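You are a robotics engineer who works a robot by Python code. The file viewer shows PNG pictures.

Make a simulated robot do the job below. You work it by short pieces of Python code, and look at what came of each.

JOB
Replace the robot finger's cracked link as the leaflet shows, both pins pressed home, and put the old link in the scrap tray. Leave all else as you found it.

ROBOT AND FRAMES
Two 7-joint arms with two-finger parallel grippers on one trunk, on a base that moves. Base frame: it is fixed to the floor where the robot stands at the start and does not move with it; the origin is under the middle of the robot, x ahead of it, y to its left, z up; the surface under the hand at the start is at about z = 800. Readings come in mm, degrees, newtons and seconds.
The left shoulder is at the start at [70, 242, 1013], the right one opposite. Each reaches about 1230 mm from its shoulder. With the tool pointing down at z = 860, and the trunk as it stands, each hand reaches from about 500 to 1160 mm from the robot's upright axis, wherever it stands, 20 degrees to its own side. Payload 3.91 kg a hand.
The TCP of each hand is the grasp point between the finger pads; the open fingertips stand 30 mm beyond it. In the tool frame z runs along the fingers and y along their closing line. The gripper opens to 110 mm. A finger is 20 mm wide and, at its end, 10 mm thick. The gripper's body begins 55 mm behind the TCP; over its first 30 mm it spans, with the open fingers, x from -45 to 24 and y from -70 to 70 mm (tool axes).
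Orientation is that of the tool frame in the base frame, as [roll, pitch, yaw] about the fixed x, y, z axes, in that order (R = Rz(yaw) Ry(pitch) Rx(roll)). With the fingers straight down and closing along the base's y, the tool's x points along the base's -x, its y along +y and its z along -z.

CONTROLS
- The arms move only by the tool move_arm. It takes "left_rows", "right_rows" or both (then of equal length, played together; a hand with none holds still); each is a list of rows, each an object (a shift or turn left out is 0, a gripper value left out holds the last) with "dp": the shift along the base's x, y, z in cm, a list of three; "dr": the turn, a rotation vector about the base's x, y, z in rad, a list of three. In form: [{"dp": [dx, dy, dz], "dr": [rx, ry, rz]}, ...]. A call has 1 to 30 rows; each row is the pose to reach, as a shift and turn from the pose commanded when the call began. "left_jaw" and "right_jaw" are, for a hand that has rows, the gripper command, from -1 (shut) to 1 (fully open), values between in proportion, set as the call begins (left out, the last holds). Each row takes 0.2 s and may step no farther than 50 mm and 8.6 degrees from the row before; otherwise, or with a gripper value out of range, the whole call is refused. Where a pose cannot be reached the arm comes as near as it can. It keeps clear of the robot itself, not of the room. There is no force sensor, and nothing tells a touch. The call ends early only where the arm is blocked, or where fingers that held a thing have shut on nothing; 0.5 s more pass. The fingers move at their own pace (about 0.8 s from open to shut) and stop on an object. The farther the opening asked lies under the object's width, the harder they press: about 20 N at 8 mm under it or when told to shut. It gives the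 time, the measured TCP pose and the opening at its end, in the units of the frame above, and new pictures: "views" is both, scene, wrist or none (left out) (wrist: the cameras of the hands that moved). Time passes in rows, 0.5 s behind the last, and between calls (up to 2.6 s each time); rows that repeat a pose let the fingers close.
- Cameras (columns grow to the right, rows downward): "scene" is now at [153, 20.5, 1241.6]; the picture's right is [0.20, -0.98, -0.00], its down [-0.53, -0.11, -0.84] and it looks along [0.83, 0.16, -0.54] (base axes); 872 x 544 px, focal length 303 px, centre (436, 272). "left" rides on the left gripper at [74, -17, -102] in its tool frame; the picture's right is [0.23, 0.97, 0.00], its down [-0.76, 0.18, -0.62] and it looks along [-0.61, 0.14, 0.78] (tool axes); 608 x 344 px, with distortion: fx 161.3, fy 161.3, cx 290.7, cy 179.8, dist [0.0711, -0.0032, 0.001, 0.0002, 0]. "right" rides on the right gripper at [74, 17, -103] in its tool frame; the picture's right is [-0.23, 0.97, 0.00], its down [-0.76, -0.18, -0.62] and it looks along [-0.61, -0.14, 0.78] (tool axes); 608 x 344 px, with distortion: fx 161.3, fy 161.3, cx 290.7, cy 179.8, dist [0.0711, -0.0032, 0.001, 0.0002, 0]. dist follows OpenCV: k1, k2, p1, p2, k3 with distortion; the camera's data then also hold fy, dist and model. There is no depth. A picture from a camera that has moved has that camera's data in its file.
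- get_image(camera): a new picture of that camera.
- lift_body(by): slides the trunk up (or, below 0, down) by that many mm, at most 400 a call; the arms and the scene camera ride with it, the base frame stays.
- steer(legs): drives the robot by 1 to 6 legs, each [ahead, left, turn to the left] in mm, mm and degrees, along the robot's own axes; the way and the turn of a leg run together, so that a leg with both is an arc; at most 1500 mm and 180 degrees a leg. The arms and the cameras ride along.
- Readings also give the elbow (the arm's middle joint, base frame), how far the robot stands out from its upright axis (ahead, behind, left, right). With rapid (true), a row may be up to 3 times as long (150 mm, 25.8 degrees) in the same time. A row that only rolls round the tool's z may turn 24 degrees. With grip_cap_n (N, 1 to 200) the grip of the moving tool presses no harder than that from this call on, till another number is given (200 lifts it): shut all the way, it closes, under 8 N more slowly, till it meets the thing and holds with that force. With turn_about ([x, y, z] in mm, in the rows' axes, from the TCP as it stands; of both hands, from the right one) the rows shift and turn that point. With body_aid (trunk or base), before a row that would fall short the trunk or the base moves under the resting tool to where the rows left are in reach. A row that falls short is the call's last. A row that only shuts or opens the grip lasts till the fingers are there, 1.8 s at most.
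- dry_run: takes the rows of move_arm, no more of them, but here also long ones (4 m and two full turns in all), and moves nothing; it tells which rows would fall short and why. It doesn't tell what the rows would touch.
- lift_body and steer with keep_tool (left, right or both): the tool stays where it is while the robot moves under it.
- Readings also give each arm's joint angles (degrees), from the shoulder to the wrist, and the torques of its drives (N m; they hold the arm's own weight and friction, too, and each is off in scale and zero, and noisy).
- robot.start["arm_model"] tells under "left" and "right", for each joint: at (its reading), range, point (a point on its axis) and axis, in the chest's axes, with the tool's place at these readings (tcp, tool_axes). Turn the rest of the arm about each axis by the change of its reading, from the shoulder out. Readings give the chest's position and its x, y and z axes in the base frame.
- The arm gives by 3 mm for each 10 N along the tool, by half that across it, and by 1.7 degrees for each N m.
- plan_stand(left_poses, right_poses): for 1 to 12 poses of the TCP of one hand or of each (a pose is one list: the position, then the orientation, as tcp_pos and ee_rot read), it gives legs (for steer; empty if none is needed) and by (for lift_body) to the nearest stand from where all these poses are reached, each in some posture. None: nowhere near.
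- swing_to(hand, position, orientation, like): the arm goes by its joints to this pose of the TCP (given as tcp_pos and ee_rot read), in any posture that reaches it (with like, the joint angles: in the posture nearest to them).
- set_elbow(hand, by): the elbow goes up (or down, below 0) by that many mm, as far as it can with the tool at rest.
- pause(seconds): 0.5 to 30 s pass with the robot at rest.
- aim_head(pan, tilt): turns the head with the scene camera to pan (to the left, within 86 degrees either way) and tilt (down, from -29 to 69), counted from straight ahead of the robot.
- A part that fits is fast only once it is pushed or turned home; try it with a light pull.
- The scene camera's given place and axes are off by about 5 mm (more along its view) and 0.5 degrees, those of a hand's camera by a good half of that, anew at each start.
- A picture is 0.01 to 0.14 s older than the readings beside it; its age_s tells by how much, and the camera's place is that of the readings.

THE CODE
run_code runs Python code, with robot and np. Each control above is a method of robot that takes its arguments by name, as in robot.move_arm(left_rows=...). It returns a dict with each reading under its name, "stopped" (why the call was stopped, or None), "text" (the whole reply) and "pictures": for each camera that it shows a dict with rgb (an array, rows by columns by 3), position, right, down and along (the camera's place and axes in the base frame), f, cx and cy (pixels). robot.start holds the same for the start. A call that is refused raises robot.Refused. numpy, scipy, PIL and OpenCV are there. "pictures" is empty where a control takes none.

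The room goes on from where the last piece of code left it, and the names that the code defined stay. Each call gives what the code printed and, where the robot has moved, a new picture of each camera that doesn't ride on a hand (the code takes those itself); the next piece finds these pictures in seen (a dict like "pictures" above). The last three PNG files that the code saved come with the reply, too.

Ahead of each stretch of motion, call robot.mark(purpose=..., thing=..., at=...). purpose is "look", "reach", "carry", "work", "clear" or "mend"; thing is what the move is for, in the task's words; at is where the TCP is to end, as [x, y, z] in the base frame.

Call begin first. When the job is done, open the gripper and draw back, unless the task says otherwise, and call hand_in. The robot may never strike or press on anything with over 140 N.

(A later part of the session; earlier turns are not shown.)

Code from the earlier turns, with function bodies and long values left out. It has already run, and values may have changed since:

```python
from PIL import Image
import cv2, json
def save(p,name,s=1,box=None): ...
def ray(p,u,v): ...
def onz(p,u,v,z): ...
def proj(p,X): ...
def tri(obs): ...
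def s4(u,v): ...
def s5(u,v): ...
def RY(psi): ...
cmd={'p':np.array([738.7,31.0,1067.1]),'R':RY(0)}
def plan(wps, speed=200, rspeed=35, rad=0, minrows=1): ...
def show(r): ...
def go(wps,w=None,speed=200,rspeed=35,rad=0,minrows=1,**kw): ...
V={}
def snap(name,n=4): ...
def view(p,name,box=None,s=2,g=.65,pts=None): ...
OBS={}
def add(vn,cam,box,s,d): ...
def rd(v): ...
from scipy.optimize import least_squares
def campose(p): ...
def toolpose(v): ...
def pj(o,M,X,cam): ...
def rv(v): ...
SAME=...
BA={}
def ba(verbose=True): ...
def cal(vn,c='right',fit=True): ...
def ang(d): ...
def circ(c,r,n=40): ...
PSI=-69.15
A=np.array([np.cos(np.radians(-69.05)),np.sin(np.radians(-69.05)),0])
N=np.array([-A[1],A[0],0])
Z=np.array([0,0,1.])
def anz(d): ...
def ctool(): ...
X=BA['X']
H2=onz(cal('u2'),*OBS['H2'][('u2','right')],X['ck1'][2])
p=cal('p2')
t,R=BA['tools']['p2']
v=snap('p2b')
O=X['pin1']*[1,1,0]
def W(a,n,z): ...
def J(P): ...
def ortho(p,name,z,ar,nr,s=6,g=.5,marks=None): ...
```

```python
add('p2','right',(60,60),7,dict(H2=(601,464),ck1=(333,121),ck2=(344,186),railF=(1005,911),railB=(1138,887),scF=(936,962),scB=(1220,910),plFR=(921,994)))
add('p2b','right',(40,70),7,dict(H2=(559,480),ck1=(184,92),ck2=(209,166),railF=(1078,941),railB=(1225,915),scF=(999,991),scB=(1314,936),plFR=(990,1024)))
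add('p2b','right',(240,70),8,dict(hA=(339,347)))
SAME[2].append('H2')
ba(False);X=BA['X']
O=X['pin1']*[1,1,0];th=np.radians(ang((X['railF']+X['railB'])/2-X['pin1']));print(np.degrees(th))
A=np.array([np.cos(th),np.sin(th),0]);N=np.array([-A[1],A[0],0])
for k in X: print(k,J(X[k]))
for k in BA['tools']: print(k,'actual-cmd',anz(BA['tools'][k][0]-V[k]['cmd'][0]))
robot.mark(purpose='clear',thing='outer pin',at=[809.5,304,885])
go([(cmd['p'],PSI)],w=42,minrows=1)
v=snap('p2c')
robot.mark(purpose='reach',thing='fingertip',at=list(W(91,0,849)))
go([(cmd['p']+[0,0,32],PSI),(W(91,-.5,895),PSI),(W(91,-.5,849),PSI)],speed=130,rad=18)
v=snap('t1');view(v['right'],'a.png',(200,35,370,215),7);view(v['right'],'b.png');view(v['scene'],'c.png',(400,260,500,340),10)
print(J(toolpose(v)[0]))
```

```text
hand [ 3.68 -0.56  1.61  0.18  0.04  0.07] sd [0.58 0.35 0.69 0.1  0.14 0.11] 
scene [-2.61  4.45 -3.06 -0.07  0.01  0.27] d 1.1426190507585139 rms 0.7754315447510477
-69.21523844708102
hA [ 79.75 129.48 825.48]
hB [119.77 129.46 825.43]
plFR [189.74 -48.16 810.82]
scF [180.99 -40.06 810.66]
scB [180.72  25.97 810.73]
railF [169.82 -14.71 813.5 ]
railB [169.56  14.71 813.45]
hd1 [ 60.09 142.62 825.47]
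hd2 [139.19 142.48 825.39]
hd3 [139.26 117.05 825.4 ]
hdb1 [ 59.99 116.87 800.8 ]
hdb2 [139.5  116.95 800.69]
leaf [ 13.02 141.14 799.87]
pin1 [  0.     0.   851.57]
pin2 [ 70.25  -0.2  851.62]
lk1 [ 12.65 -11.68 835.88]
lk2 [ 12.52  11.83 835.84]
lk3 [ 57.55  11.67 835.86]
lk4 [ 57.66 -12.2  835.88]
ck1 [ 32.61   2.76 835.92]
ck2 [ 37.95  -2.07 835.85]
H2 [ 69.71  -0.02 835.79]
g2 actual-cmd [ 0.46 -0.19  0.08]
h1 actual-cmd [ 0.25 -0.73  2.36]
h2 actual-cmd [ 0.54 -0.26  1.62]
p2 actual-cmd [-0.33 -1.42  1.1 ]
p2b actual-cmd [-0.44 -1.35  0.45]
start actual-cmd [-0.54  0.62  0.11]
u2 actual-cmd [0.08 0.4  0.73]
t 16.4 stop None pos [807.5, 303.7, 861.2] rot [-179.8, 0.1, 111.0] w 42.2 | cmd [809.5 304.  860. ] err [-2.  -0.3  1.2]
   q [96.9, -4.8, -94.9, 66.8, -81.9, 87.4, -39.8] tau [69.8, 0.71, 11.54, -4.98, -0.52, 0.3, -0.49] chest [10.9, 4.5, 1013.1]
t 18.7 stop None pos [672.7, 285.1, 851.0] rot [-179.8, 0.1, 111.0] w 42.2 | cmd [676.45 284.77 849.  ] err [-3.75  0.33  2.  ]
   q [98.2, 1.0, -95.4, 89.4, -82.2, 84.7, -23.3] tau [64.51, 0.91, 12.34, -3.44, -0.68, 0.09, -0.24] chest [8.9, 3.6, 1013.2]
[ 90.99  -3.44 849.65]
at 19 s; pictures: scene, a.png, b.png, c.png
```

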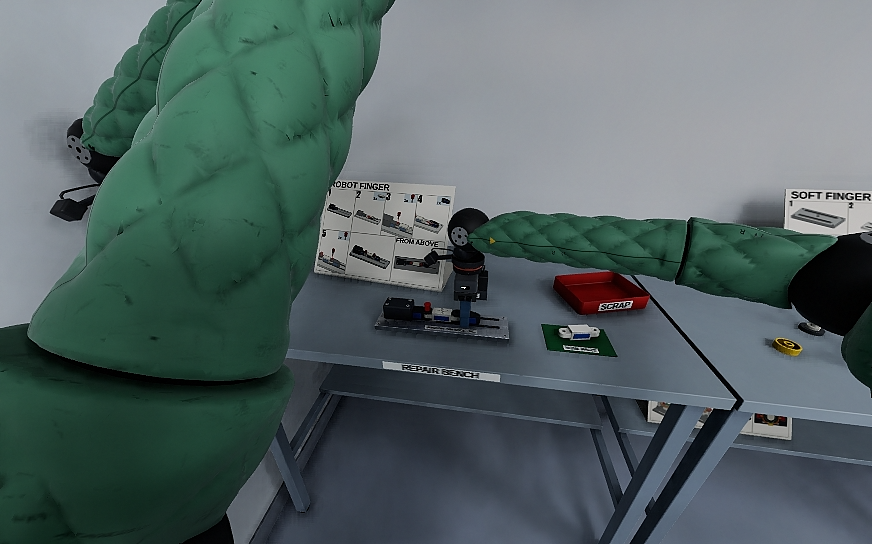

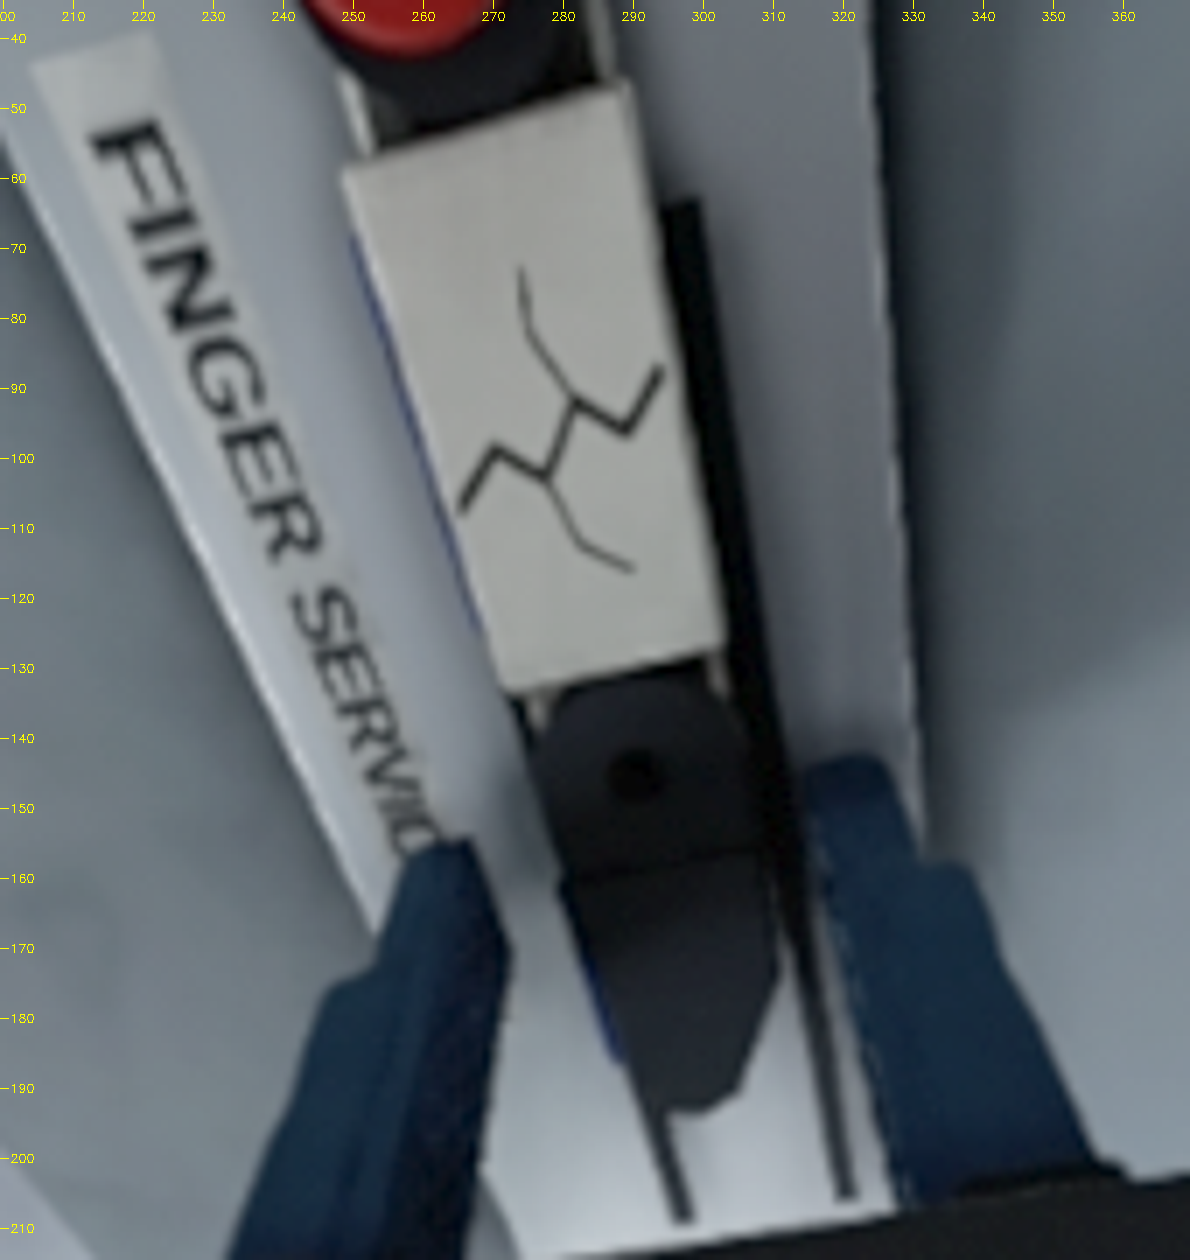

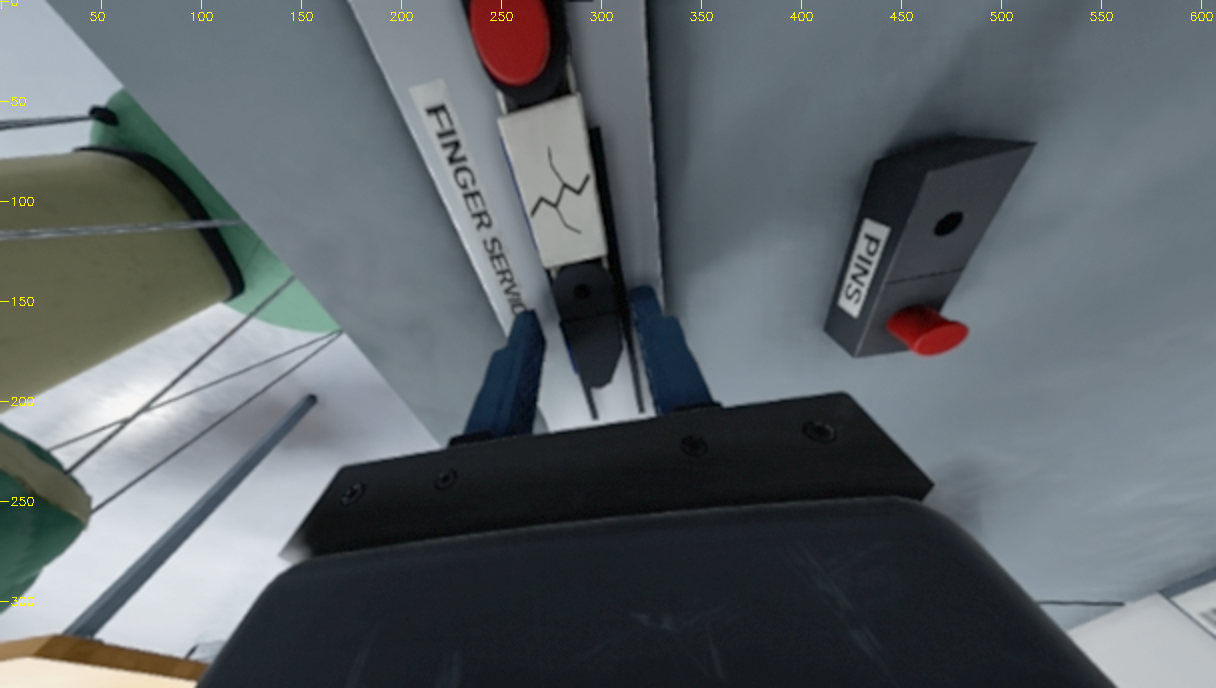

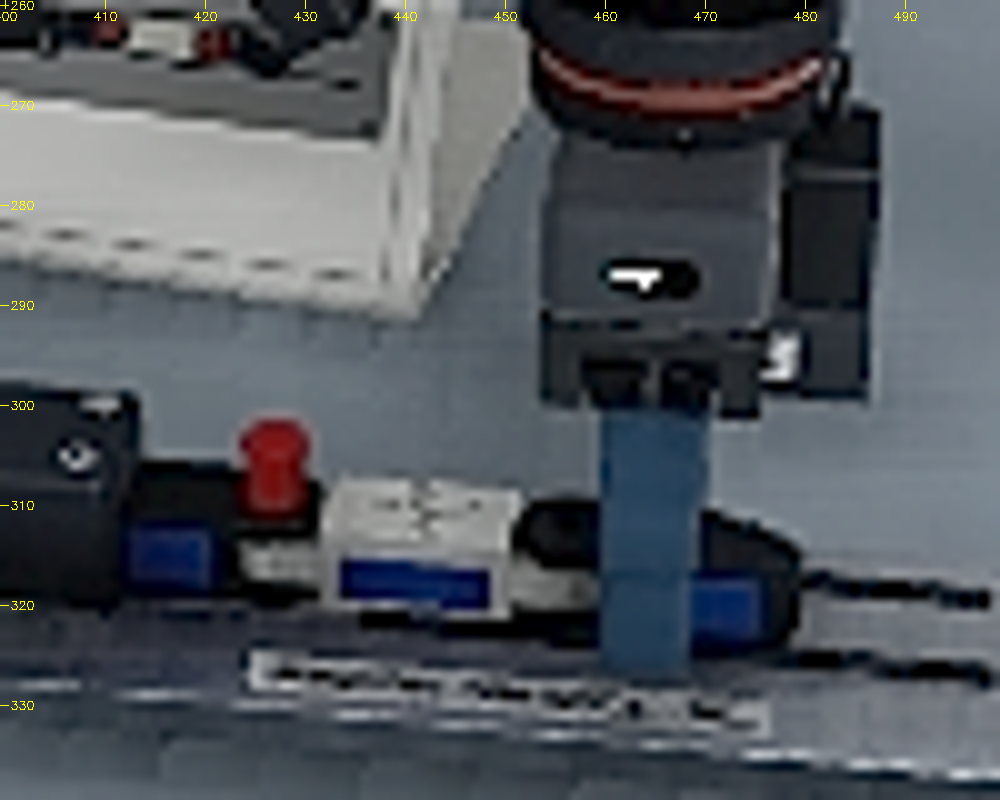

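```python
def loc(vn,names=None):
    t0,R0_=toolpose(V[vn]);a=(vn,'right')
    ks=[k for k in (names or OBS) if a in OBS[k] and k in X]
    Pw=np.array([X[k] for k in ks]);uv=np.array([OBS[k][a] for k in ks])
    def f(e):
        t=t0+e[:3];R=rv(e[3:])@R0_
        return np.r_[e/[.5,.5,.5,.08,.08,.08],((pj(t+R@BA['hp'],R@BA['hR'],Pw,'right')-uv)/.3).ravel()]
    s=least_squares(f,np.zeros(6),loss='soft_l1',f_scale=1.5);e=s.x
    t=t0+e[:3];R=rv(e[3:])@R0_
    BA['tools'][vn]=(t,R);BA['cams'][a]=(t+R@BA['hp'],R@BA['hR'])
    print(vn,'tcp',J(t),'cmd',J(V[vn]['cmd'][0]),'e',e,'res',{k:round(float(np.abs(r).max()*.3),1) for k,r in zip(ks,s.fun[6:].reshape(-1,2))})
    print('   tool z',np.degrees(anz(R[:,2]))[:2],'yaw vs jig',np.degrees(-R[:,0]@N).round(2))
    return t,R
add('t1','right',(200,35),7,dict(H2=(635,776),ck1=(577,401),ck2=(544,480),railF=(686,1223),railB=(848,1200),lk1=(340,168),lk2=(623,79),lk3=(720,646),lk4=(504,693)))
t,R=loc('t1')
```

```text
t1 tcp [ 90.27  -3.31 850.84] cmd [ 91.   -0.5 849. ] e [-0.13  0.73  1.18  0.05  0.03 -0.02] res {'railF': 0.1, 'railB': 0.4, 'lk1': 0.2, 'lk2': 0.3, 'lk3': 0.4, 'lk4': 0.9, 'ck1': 0.2, 'ck2': 0.1, 'H2': 0.7}
   tool z [0.06 0.01] yaw vs jig 0.08
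at 19 s; pictures: none, as the robot has not moved
```

```python
go([(W(91.5,2.0,848),PSI)],w=33)
go([(cmd['p'],PSI)],w=0)
v=snap('t2');print(J(toolpose(v)[0]));view(v['right'],'a.png',(200,35,370,215),7)
```

```text
t 19.5 stop None pos [677.9, 284.3, 849.4] rot [-179.8, 0.1, 111.0] w 33.3 | cmd [678.96 285.19 848.  ] err [-1.06 -0.89  1.4 ]
   q [98.1, 0.8, -95.5, 88.8, -82.2, 84.8, -23.8] tau [63.87, 1.79, 12.55, -1.57, -0.5, 0.29, -0.42] chest [8.8, 3.5, 1013.2]
t 20.2 stop None pos [676.0, 285.7, 848.1] rot [-179.6, 0.1, 111.0] w 26.0 | cmd [678.96 285.19 848.  ] err [-2.96  0.51  0.1 ]
   q [98.0, 0.8, -95.5, 88.6, -82.0, 84.9, -23.9] tau [64.76, 1.06, 12.42, -6.04, -1.13, -0.06, -0.47] chest [8.5, 3.5, 1013.2]
[ 92.28   0.21 848.41]
at 20 s; pictures: scene, a.png
```

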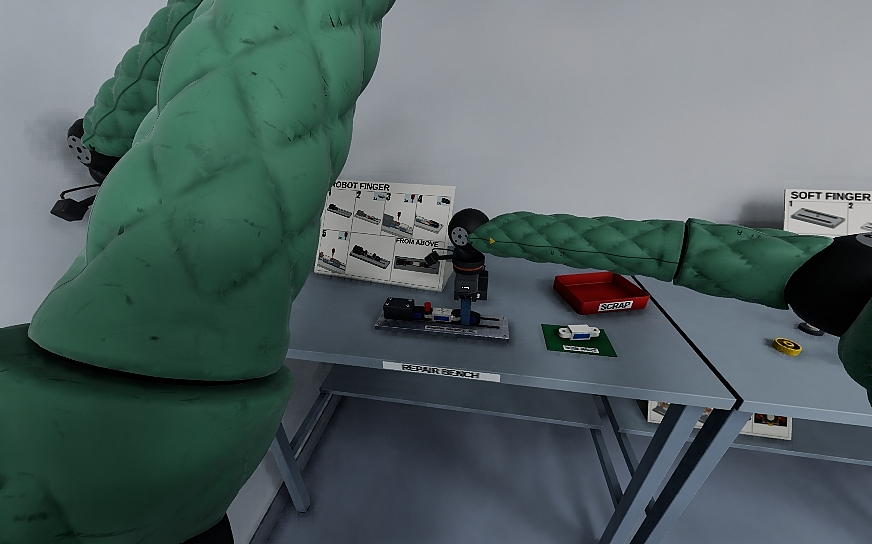

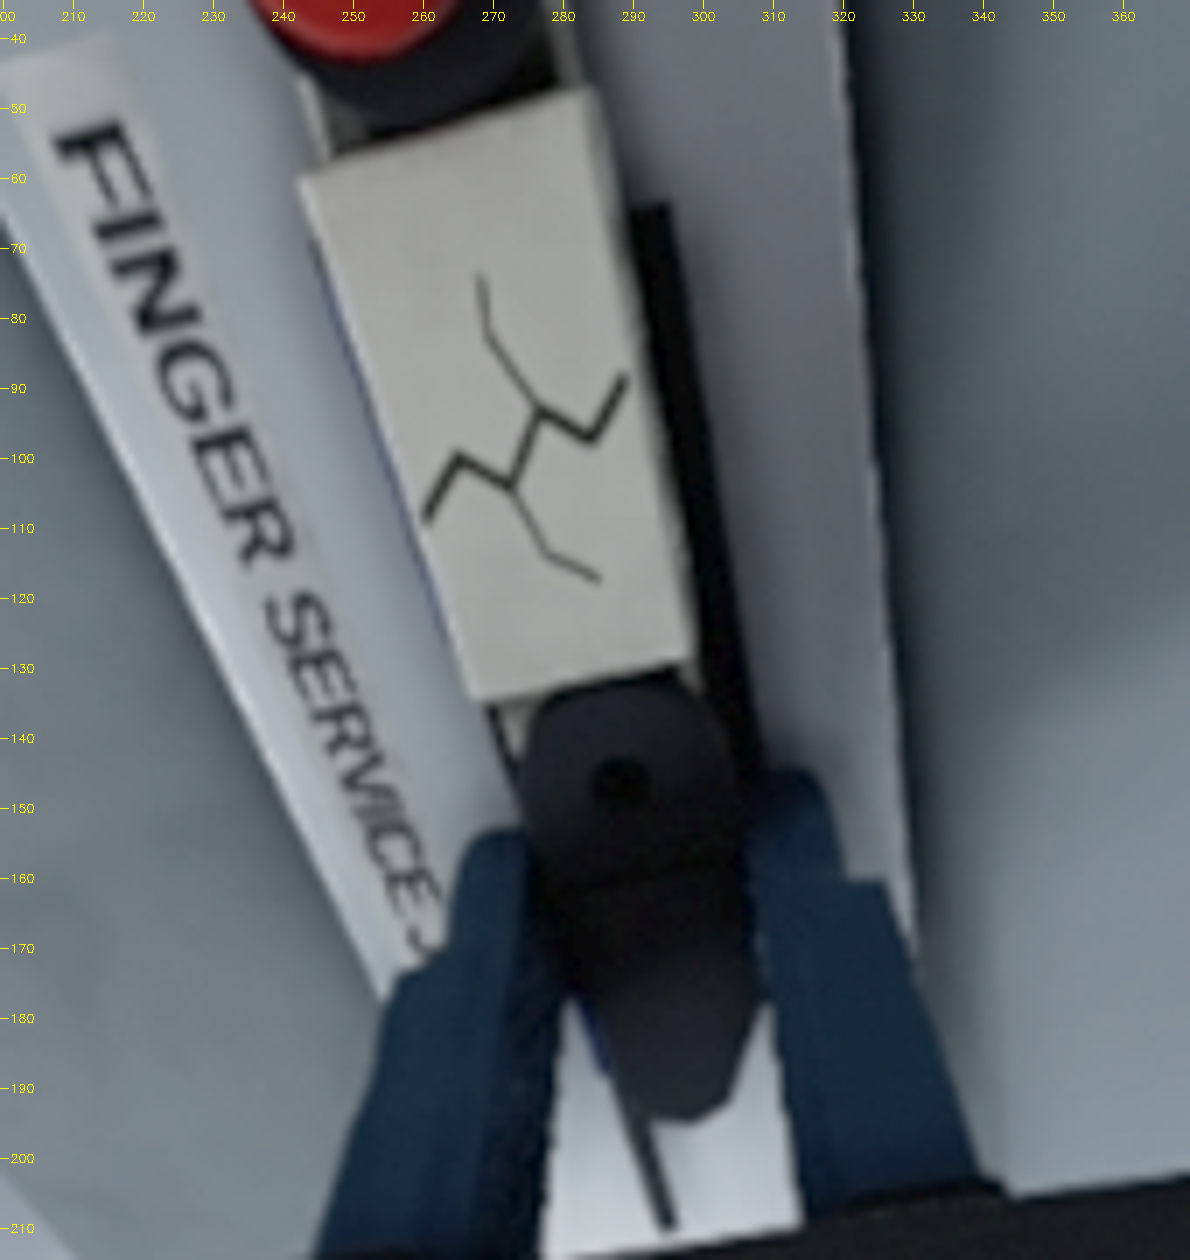

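```python
add('t2','right',(200,35),7,dict(ck1=(540,410),ck2=(510,488),railF=(670,1229),lk1=(296,177),lk2=(582,87),lk3=(694,653),lk4=(472,701)))
loc('t2')
robot.mark(purpose='work',thing='fingertip',at=list(W(151.5,-1,848.5)))
go([(W(97,0.6,848),PSI),(W(151.5,0.4,848),PSI)],speed=45)
v=snap('t3');print(J(toolpose(v)[0]));view(v['right'],'a.png',(200,0,380,215),6);view(v['scene'],'c.png',(410,270,530,350),10)
```

```text
t2 tcp [ 90.54   0.08 849.64] cmd [ 91.5   2.  848. ] e [-0.74  1.59  1.23  0.03  0.01 -0.06] res {'railF': 0.4, 'lk1': 0.6, 'lk2': 0.3, 'lk3': 0.7, 'lk4': 0.9, 'ck1': 0.3, 'ck2': 0.2}
   tool z [ 0.2  -0.41] yaw vs jig 0.2
t 22.2 stop None pos [697.6, 228.0, 848.4] rot [-179.8, 0.1, 111.0] w 26.0 | cmd [698.76 228.53 848.  ] err [-1.16 -0.53  0.4 ]
   q [98.0, 6.5, -95.7, 92.0, -82.5, 84.9, -26.2] tau [66.48, 1.53, 12.58, -3.81, -0.8, 0.29, -0.36] chest [9.0, 3.1, 1013.2]
[151.69  -1.75 848.74]
at 22 s; pictures: scene, a.png, c.png
```

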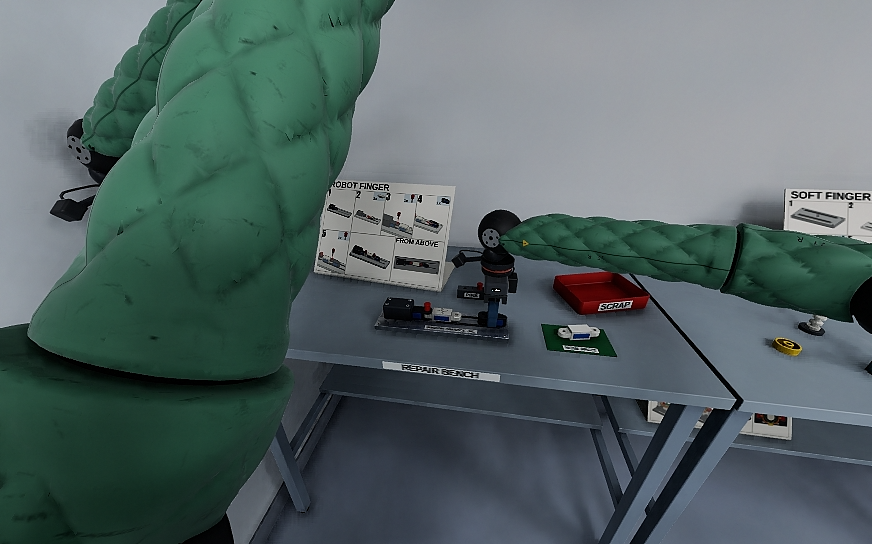

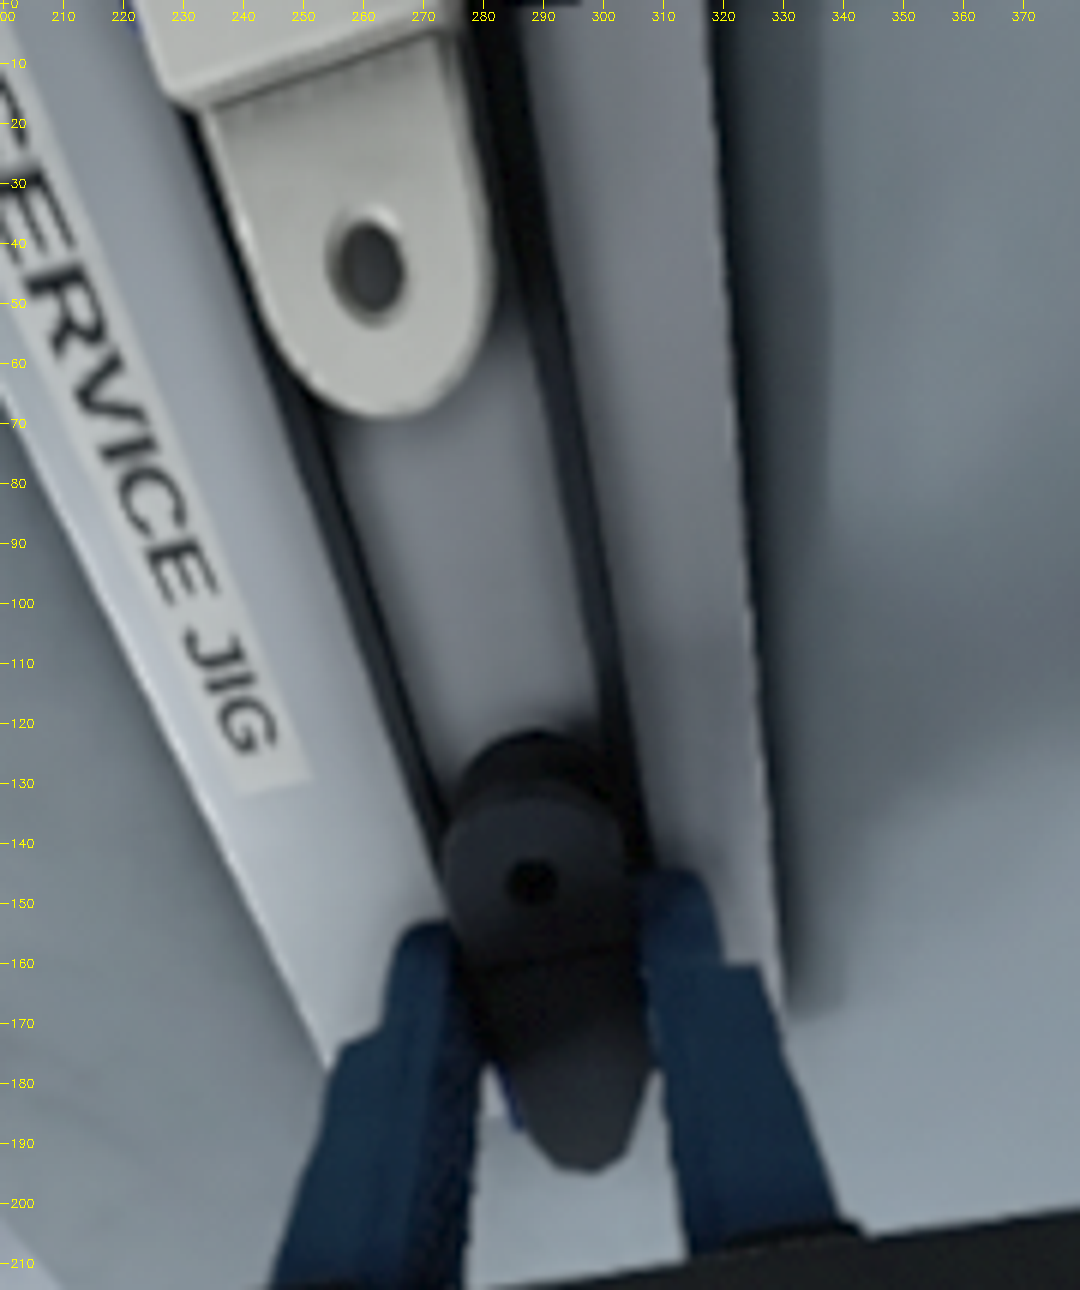

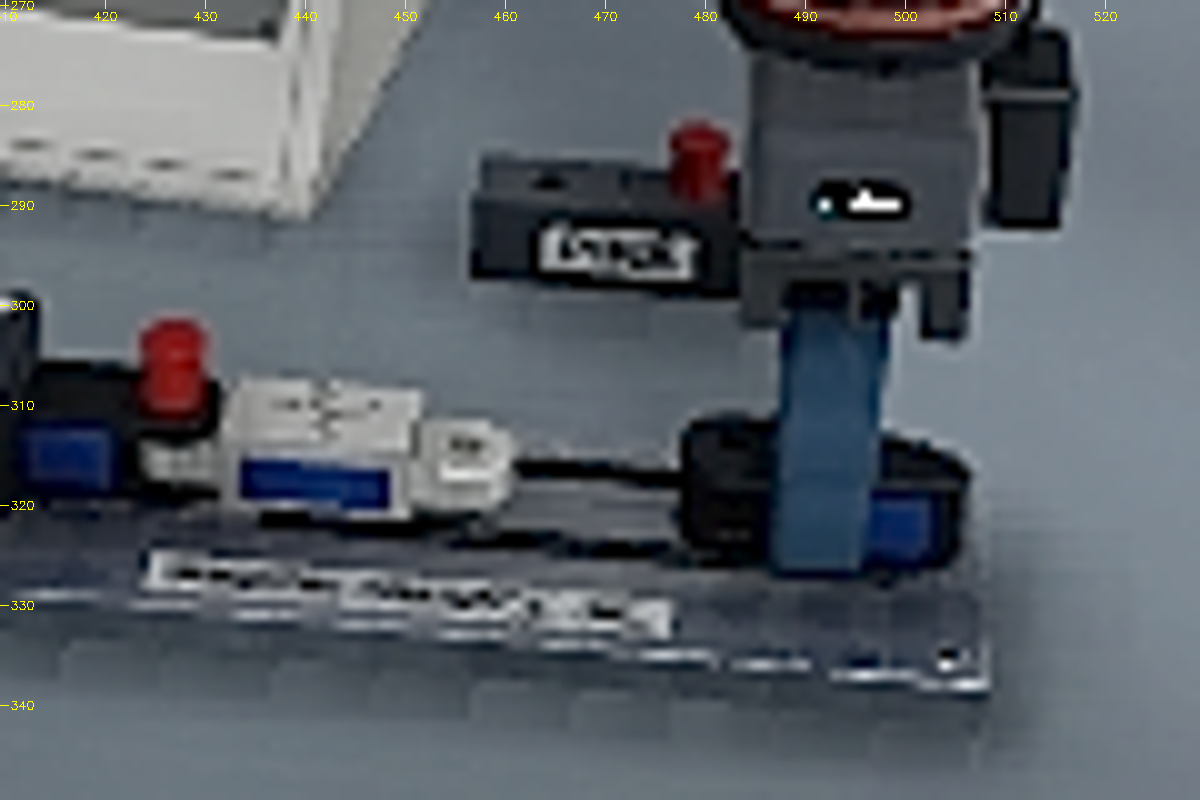

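```python
robot.mark(purpose='clear',thing='fingertip',at=list(W(151.5,0,880)))
go([(cmd['p'],PSI)],w=38)
v=snap('t4')
robot.mark(purpose='reach',thing='inner pin',at=list(W(0,0,869)))
go([(W(151.5,.4,896),PSI),(W(0.3,1.2,898),PSI),(W(0.3,1.2,868),PSI)],speed=130,rad=16)
v=snap('g1');print(J(toolpose(v)[0]));view(v['right'],'a.png',(220,45,390,220),7,g=.55);view(v['right'],'b.png');view(v['scene'],'c.png',(390,270,520,350),10)
```

```text
t 23.0 stop None pos [697.4, 226.4, 849.1] rot [-179.9, 0.1, 110.9] w 37.7 | cmd [698.76 228.53 848.  ] err [-1.36 -2.13  1.1 ]
   q [98.1, 6.6, -95.7, 92.2, -82.6, 84.9, -26.1] tau [65.21, -0.4, 12.68, -2.64, -0.4, 0.11, -0.45] chest [9.0, 3.1, 1013.2]
t 25.5 stop None pos [643.8, 369.3, 868.3] rot [-179.9, 0.1, 110.9] w 37.7 | cmd [645.85 370.18 868.  ] err [-2.05 -0.88  0.3 ]
   q [99.4, -7.8, -94.3, 82.4, -80.5, 85.7, -21.4] tau [62.08, 2.7, 12.07, -2.21, -0.5, 0.02, -0.41] chest [9.0, 4.5, 1012.5]
[  0.92  -0.87 868.69]
at 25 s; pictures: scene, a.png, b.png, c.png
```

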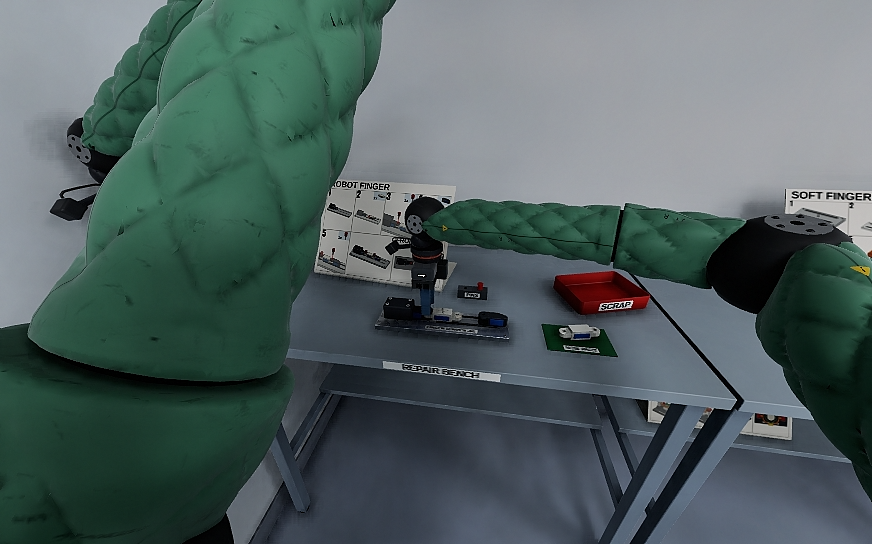

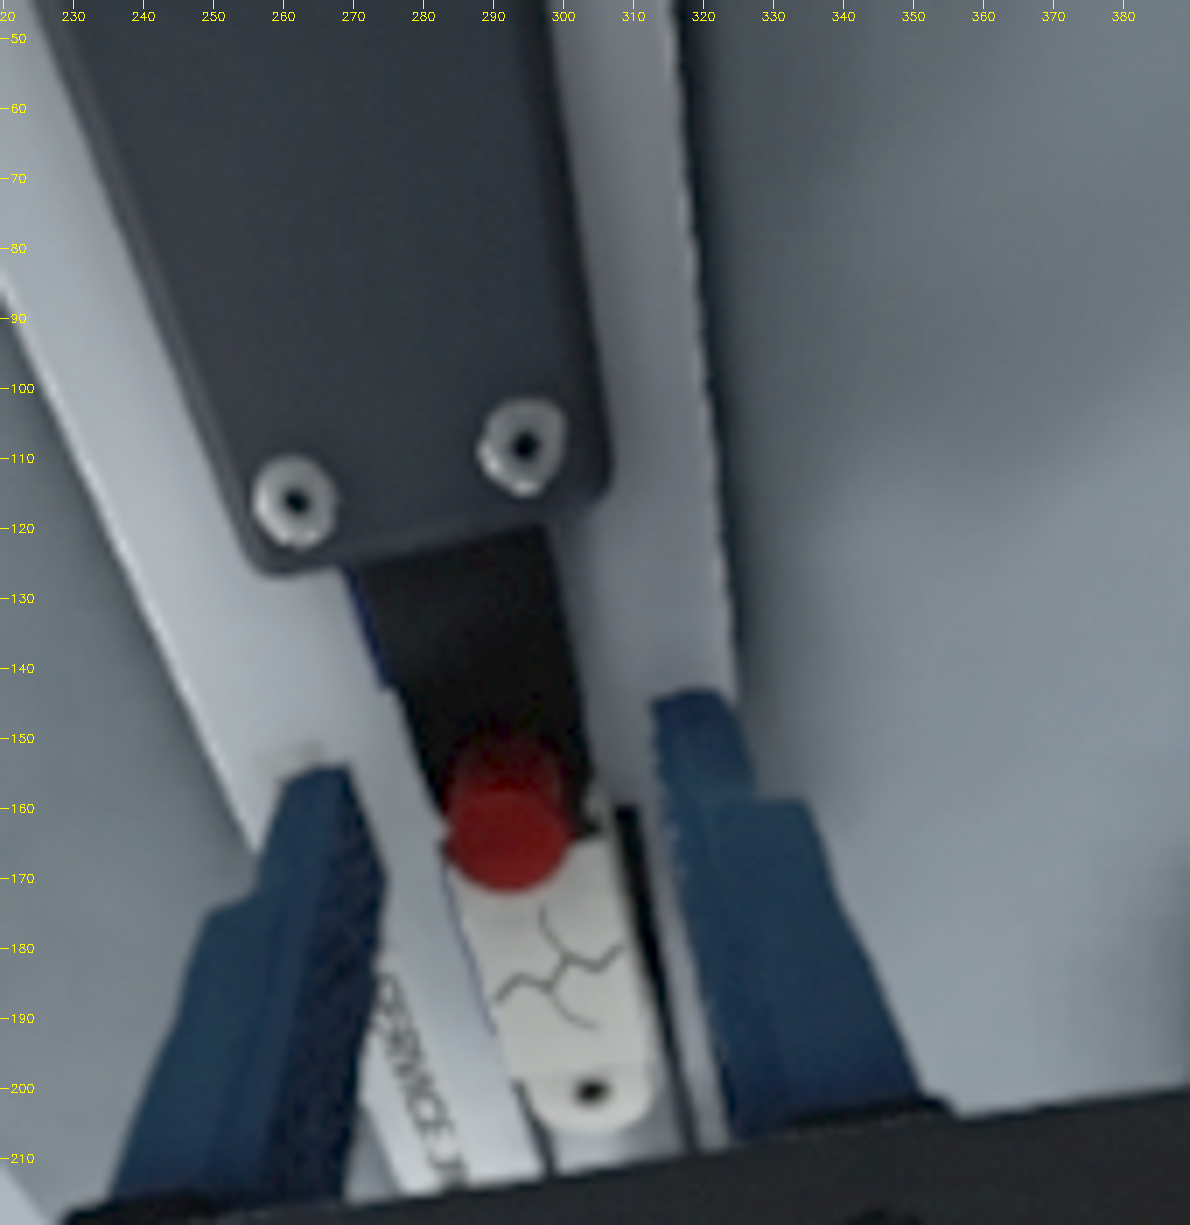

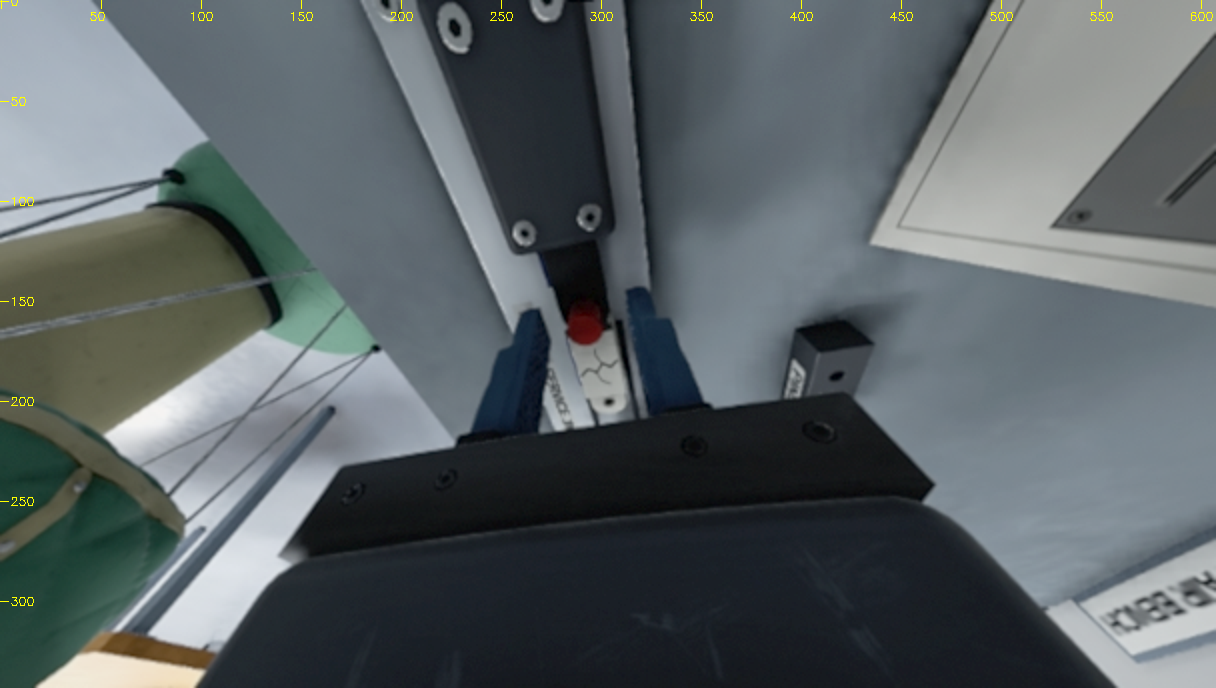

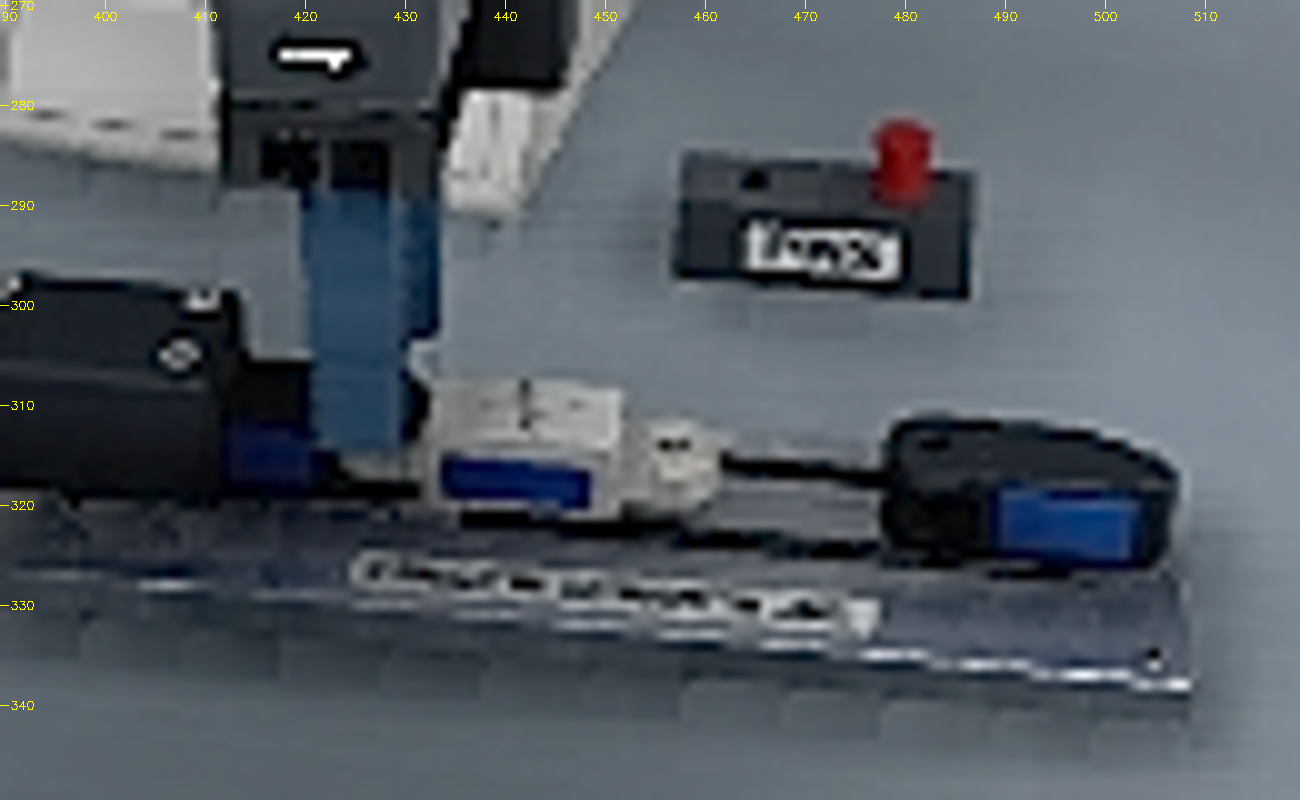

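```python
add('g1','right',(220,45),7,dict(pin1=(508,838),ck1=(567,958),ck2=(551,987),bs1=(296,501),bs2=(525,444)))
add('g1','right',(0,0),2,dict(hA=(836.5,376),bs3=(454.5,27)))
t,R=loc('g1');print(R.T@(X['pin1']-t))
p=cal('g1');view(p,'a.png',(260,130,330,200),14,g=.5,pts=proj(p,np.r_[circ(X['pin1'],8),circ(X['pin1']-[0,0,15.7],6.5)]))
```

```text
g1 tcp [  1.12   0.16 868.85] cmd [  0.3   1.2 868. ] e [ 1.03  0.18  0.16  0.02 -0.    0.05] res {'hA': 0.2, 'pin1': 0.6, 'ck1': 0.7, 'ck2': 0.4}
   tool z [ 0.12 -0.03] yaw vs jig 0.1
[ 1.16 -0.15 17.28]
at 25 s; pictures: a.png
```

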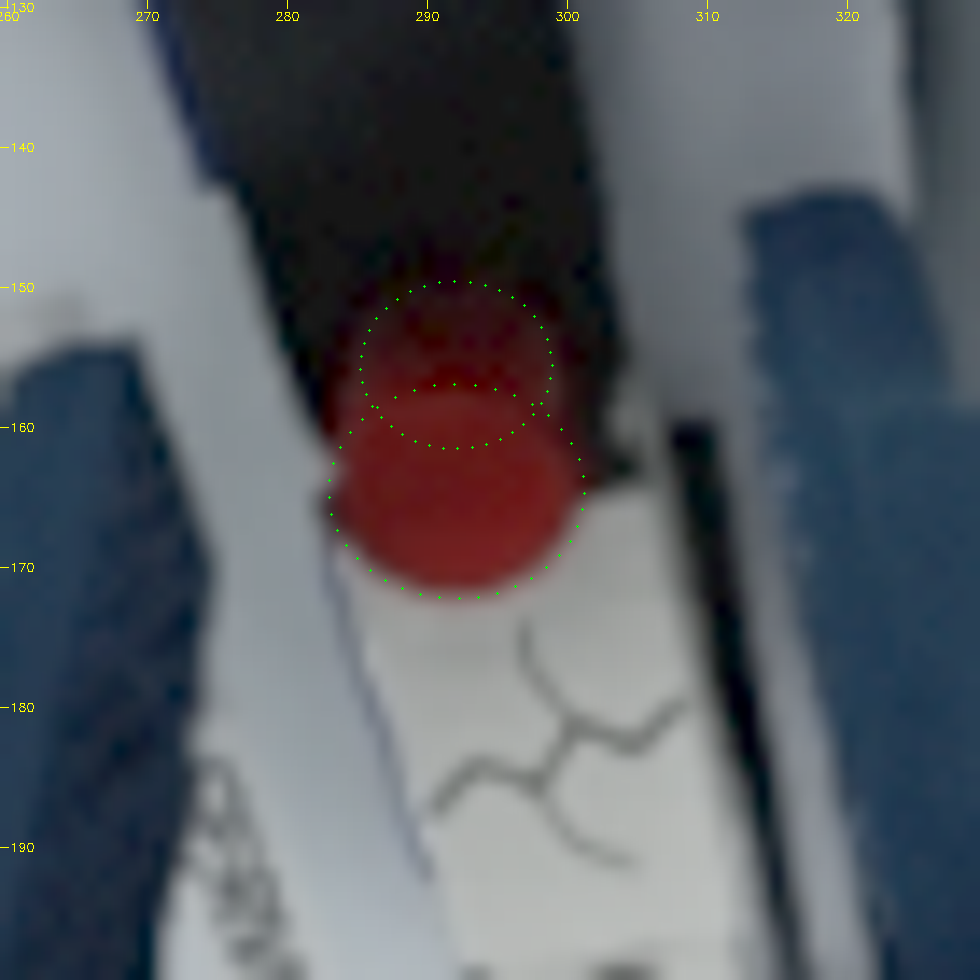

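```python
p=cal('g1');o1,d1=ray(p,435,122);_,d2=ray(p,607,153);nrm=np.cross(d1,d2)
s=cal('t3','scene')
for uv in[(440.3,291.5),(447.6,238.5),(455,186)]:
    o,d=ray(s,*uv);print(J(o+d*((o1-o)@nrm)/(d@nrm)))
view(V['p2b']['scene'],'a.png',(410,170,530,300),9)
```

```text
[ 12.09 136.2  803.47]
[ 21.76 211.68 934.04]
[  31.83  287.96 1064.47]
at 25 s; pictures: a.png
```

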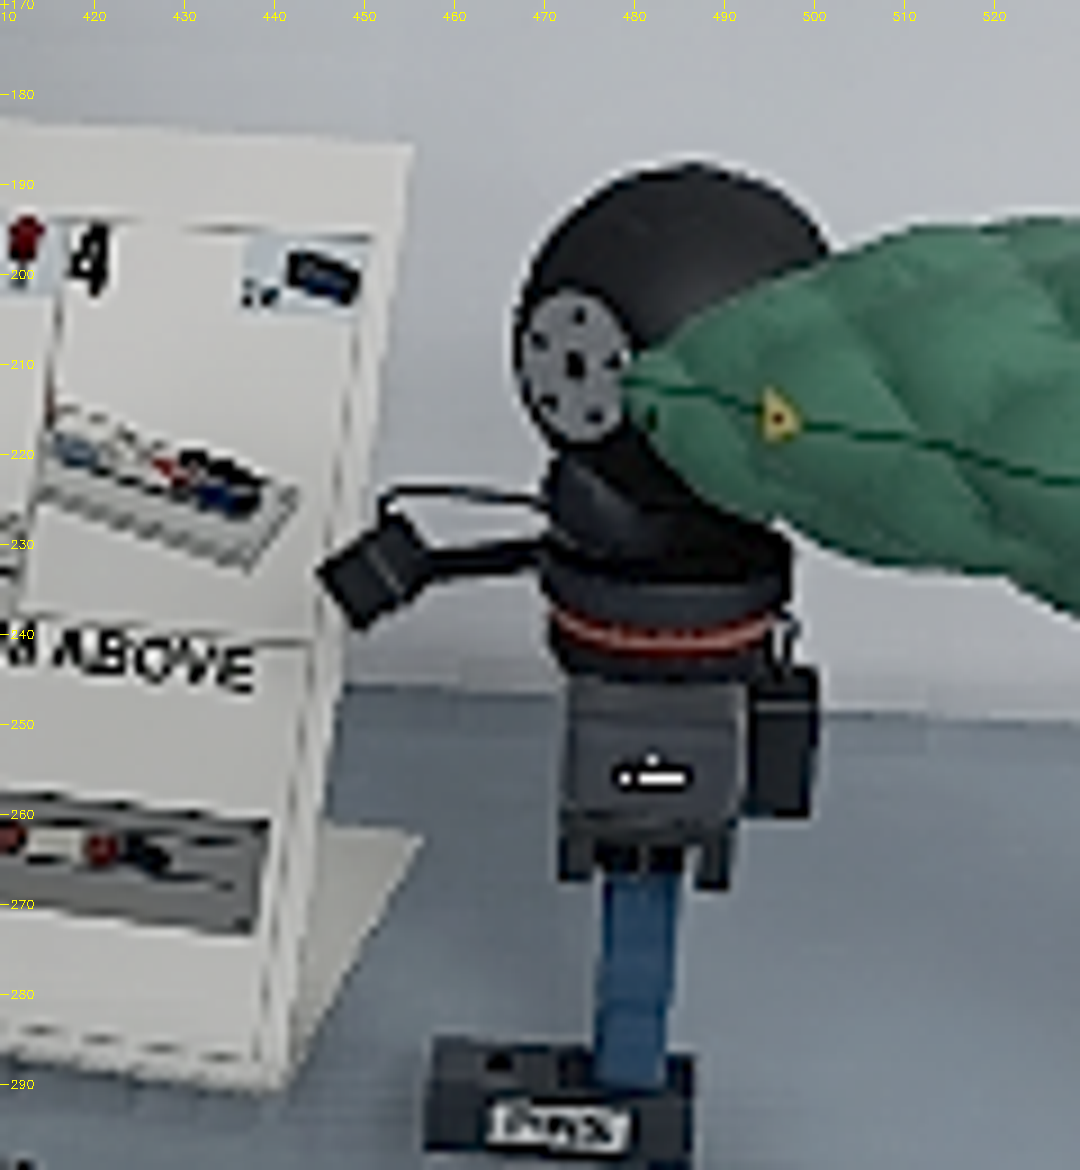

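```python
go([(cmd['p'],PSI)],w=0,minrows=2)
v=snap('c1')
robot.mark(purpose='work',thing='inner pin',at=list(W(1,0,906)))
r=go([(W(0.3,1.2,905),PSI)],speed=30)
v=snap('u1');view(v['right'],'a.png',(220,45,390,220),7,g=.55)
if r['stopped'] is None and 12<r['right_gripper_width']<17:
    robot.mark(purpose='carry',thing='inner pin',at=list(W(81,129.5,860)))
    go([(W(81,131,903),PSI),(W(81,131,886),PSI)],speed=130,rad=14)
    v=snap('p1');view(v['right'],'b.png',(220,45,390,220),7,g=.55);view(v['right'],'c.png',(60,60,250,230),7,g=.55)
    print(J(toolpose(v)[0]))
```

```text
t 26.2 stop None pos [643.2, 370.2, 867.7] rot [-179.8, 0.2, 111.0] w 14.4 | cmd [645.85 370.18 868.  ] err [-2.65  0.02 -0.3 ]
   q [99.3, -7.9, -94.3, 82.3, -80.5, 85.7, -21.5] tau [61.67, 4.52, 11.48, -3.51, -0.67, 0.31, -0.39] chest [8.9, 4.6, 1012.5]
t 28.1 stop None pos [645.7, 371.8, 905.5] rot [-179.8, 0.1, 110.9] w 14.4 | cmd [645.85 370.18 905.  ] err [-0.15  1.62  0.5 ]
   q [101.3, -7.8, -92.4, 81.7, -78.8, 87.7, -21.9] tau [62.41, 2.71, 11.41, -2.49, -0.59, 0.25, -0.33] chest [8.9, 4.6, 1012.5]
t 30.2 stop None pos [797.0, 339.3, 888.4] rot [-179.8, 0.2, 110.9] w 14.4 | cmd [795.84 340.79 886.  ] err [ 1.16 -1.49  2.4 ]
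   q [98.5, -8.5, -94.0, 63.5, -80.5, 89.0, -39.3] tau [67.7, 0.5, 10.12, -3.11, -0.52, 0.14, -0.31] chest [9.5, 4.4, 1012.5]
[ 82.96 130.98 888.54]
at 30 s; pictures: scene, a.png, b.png, c.png
```

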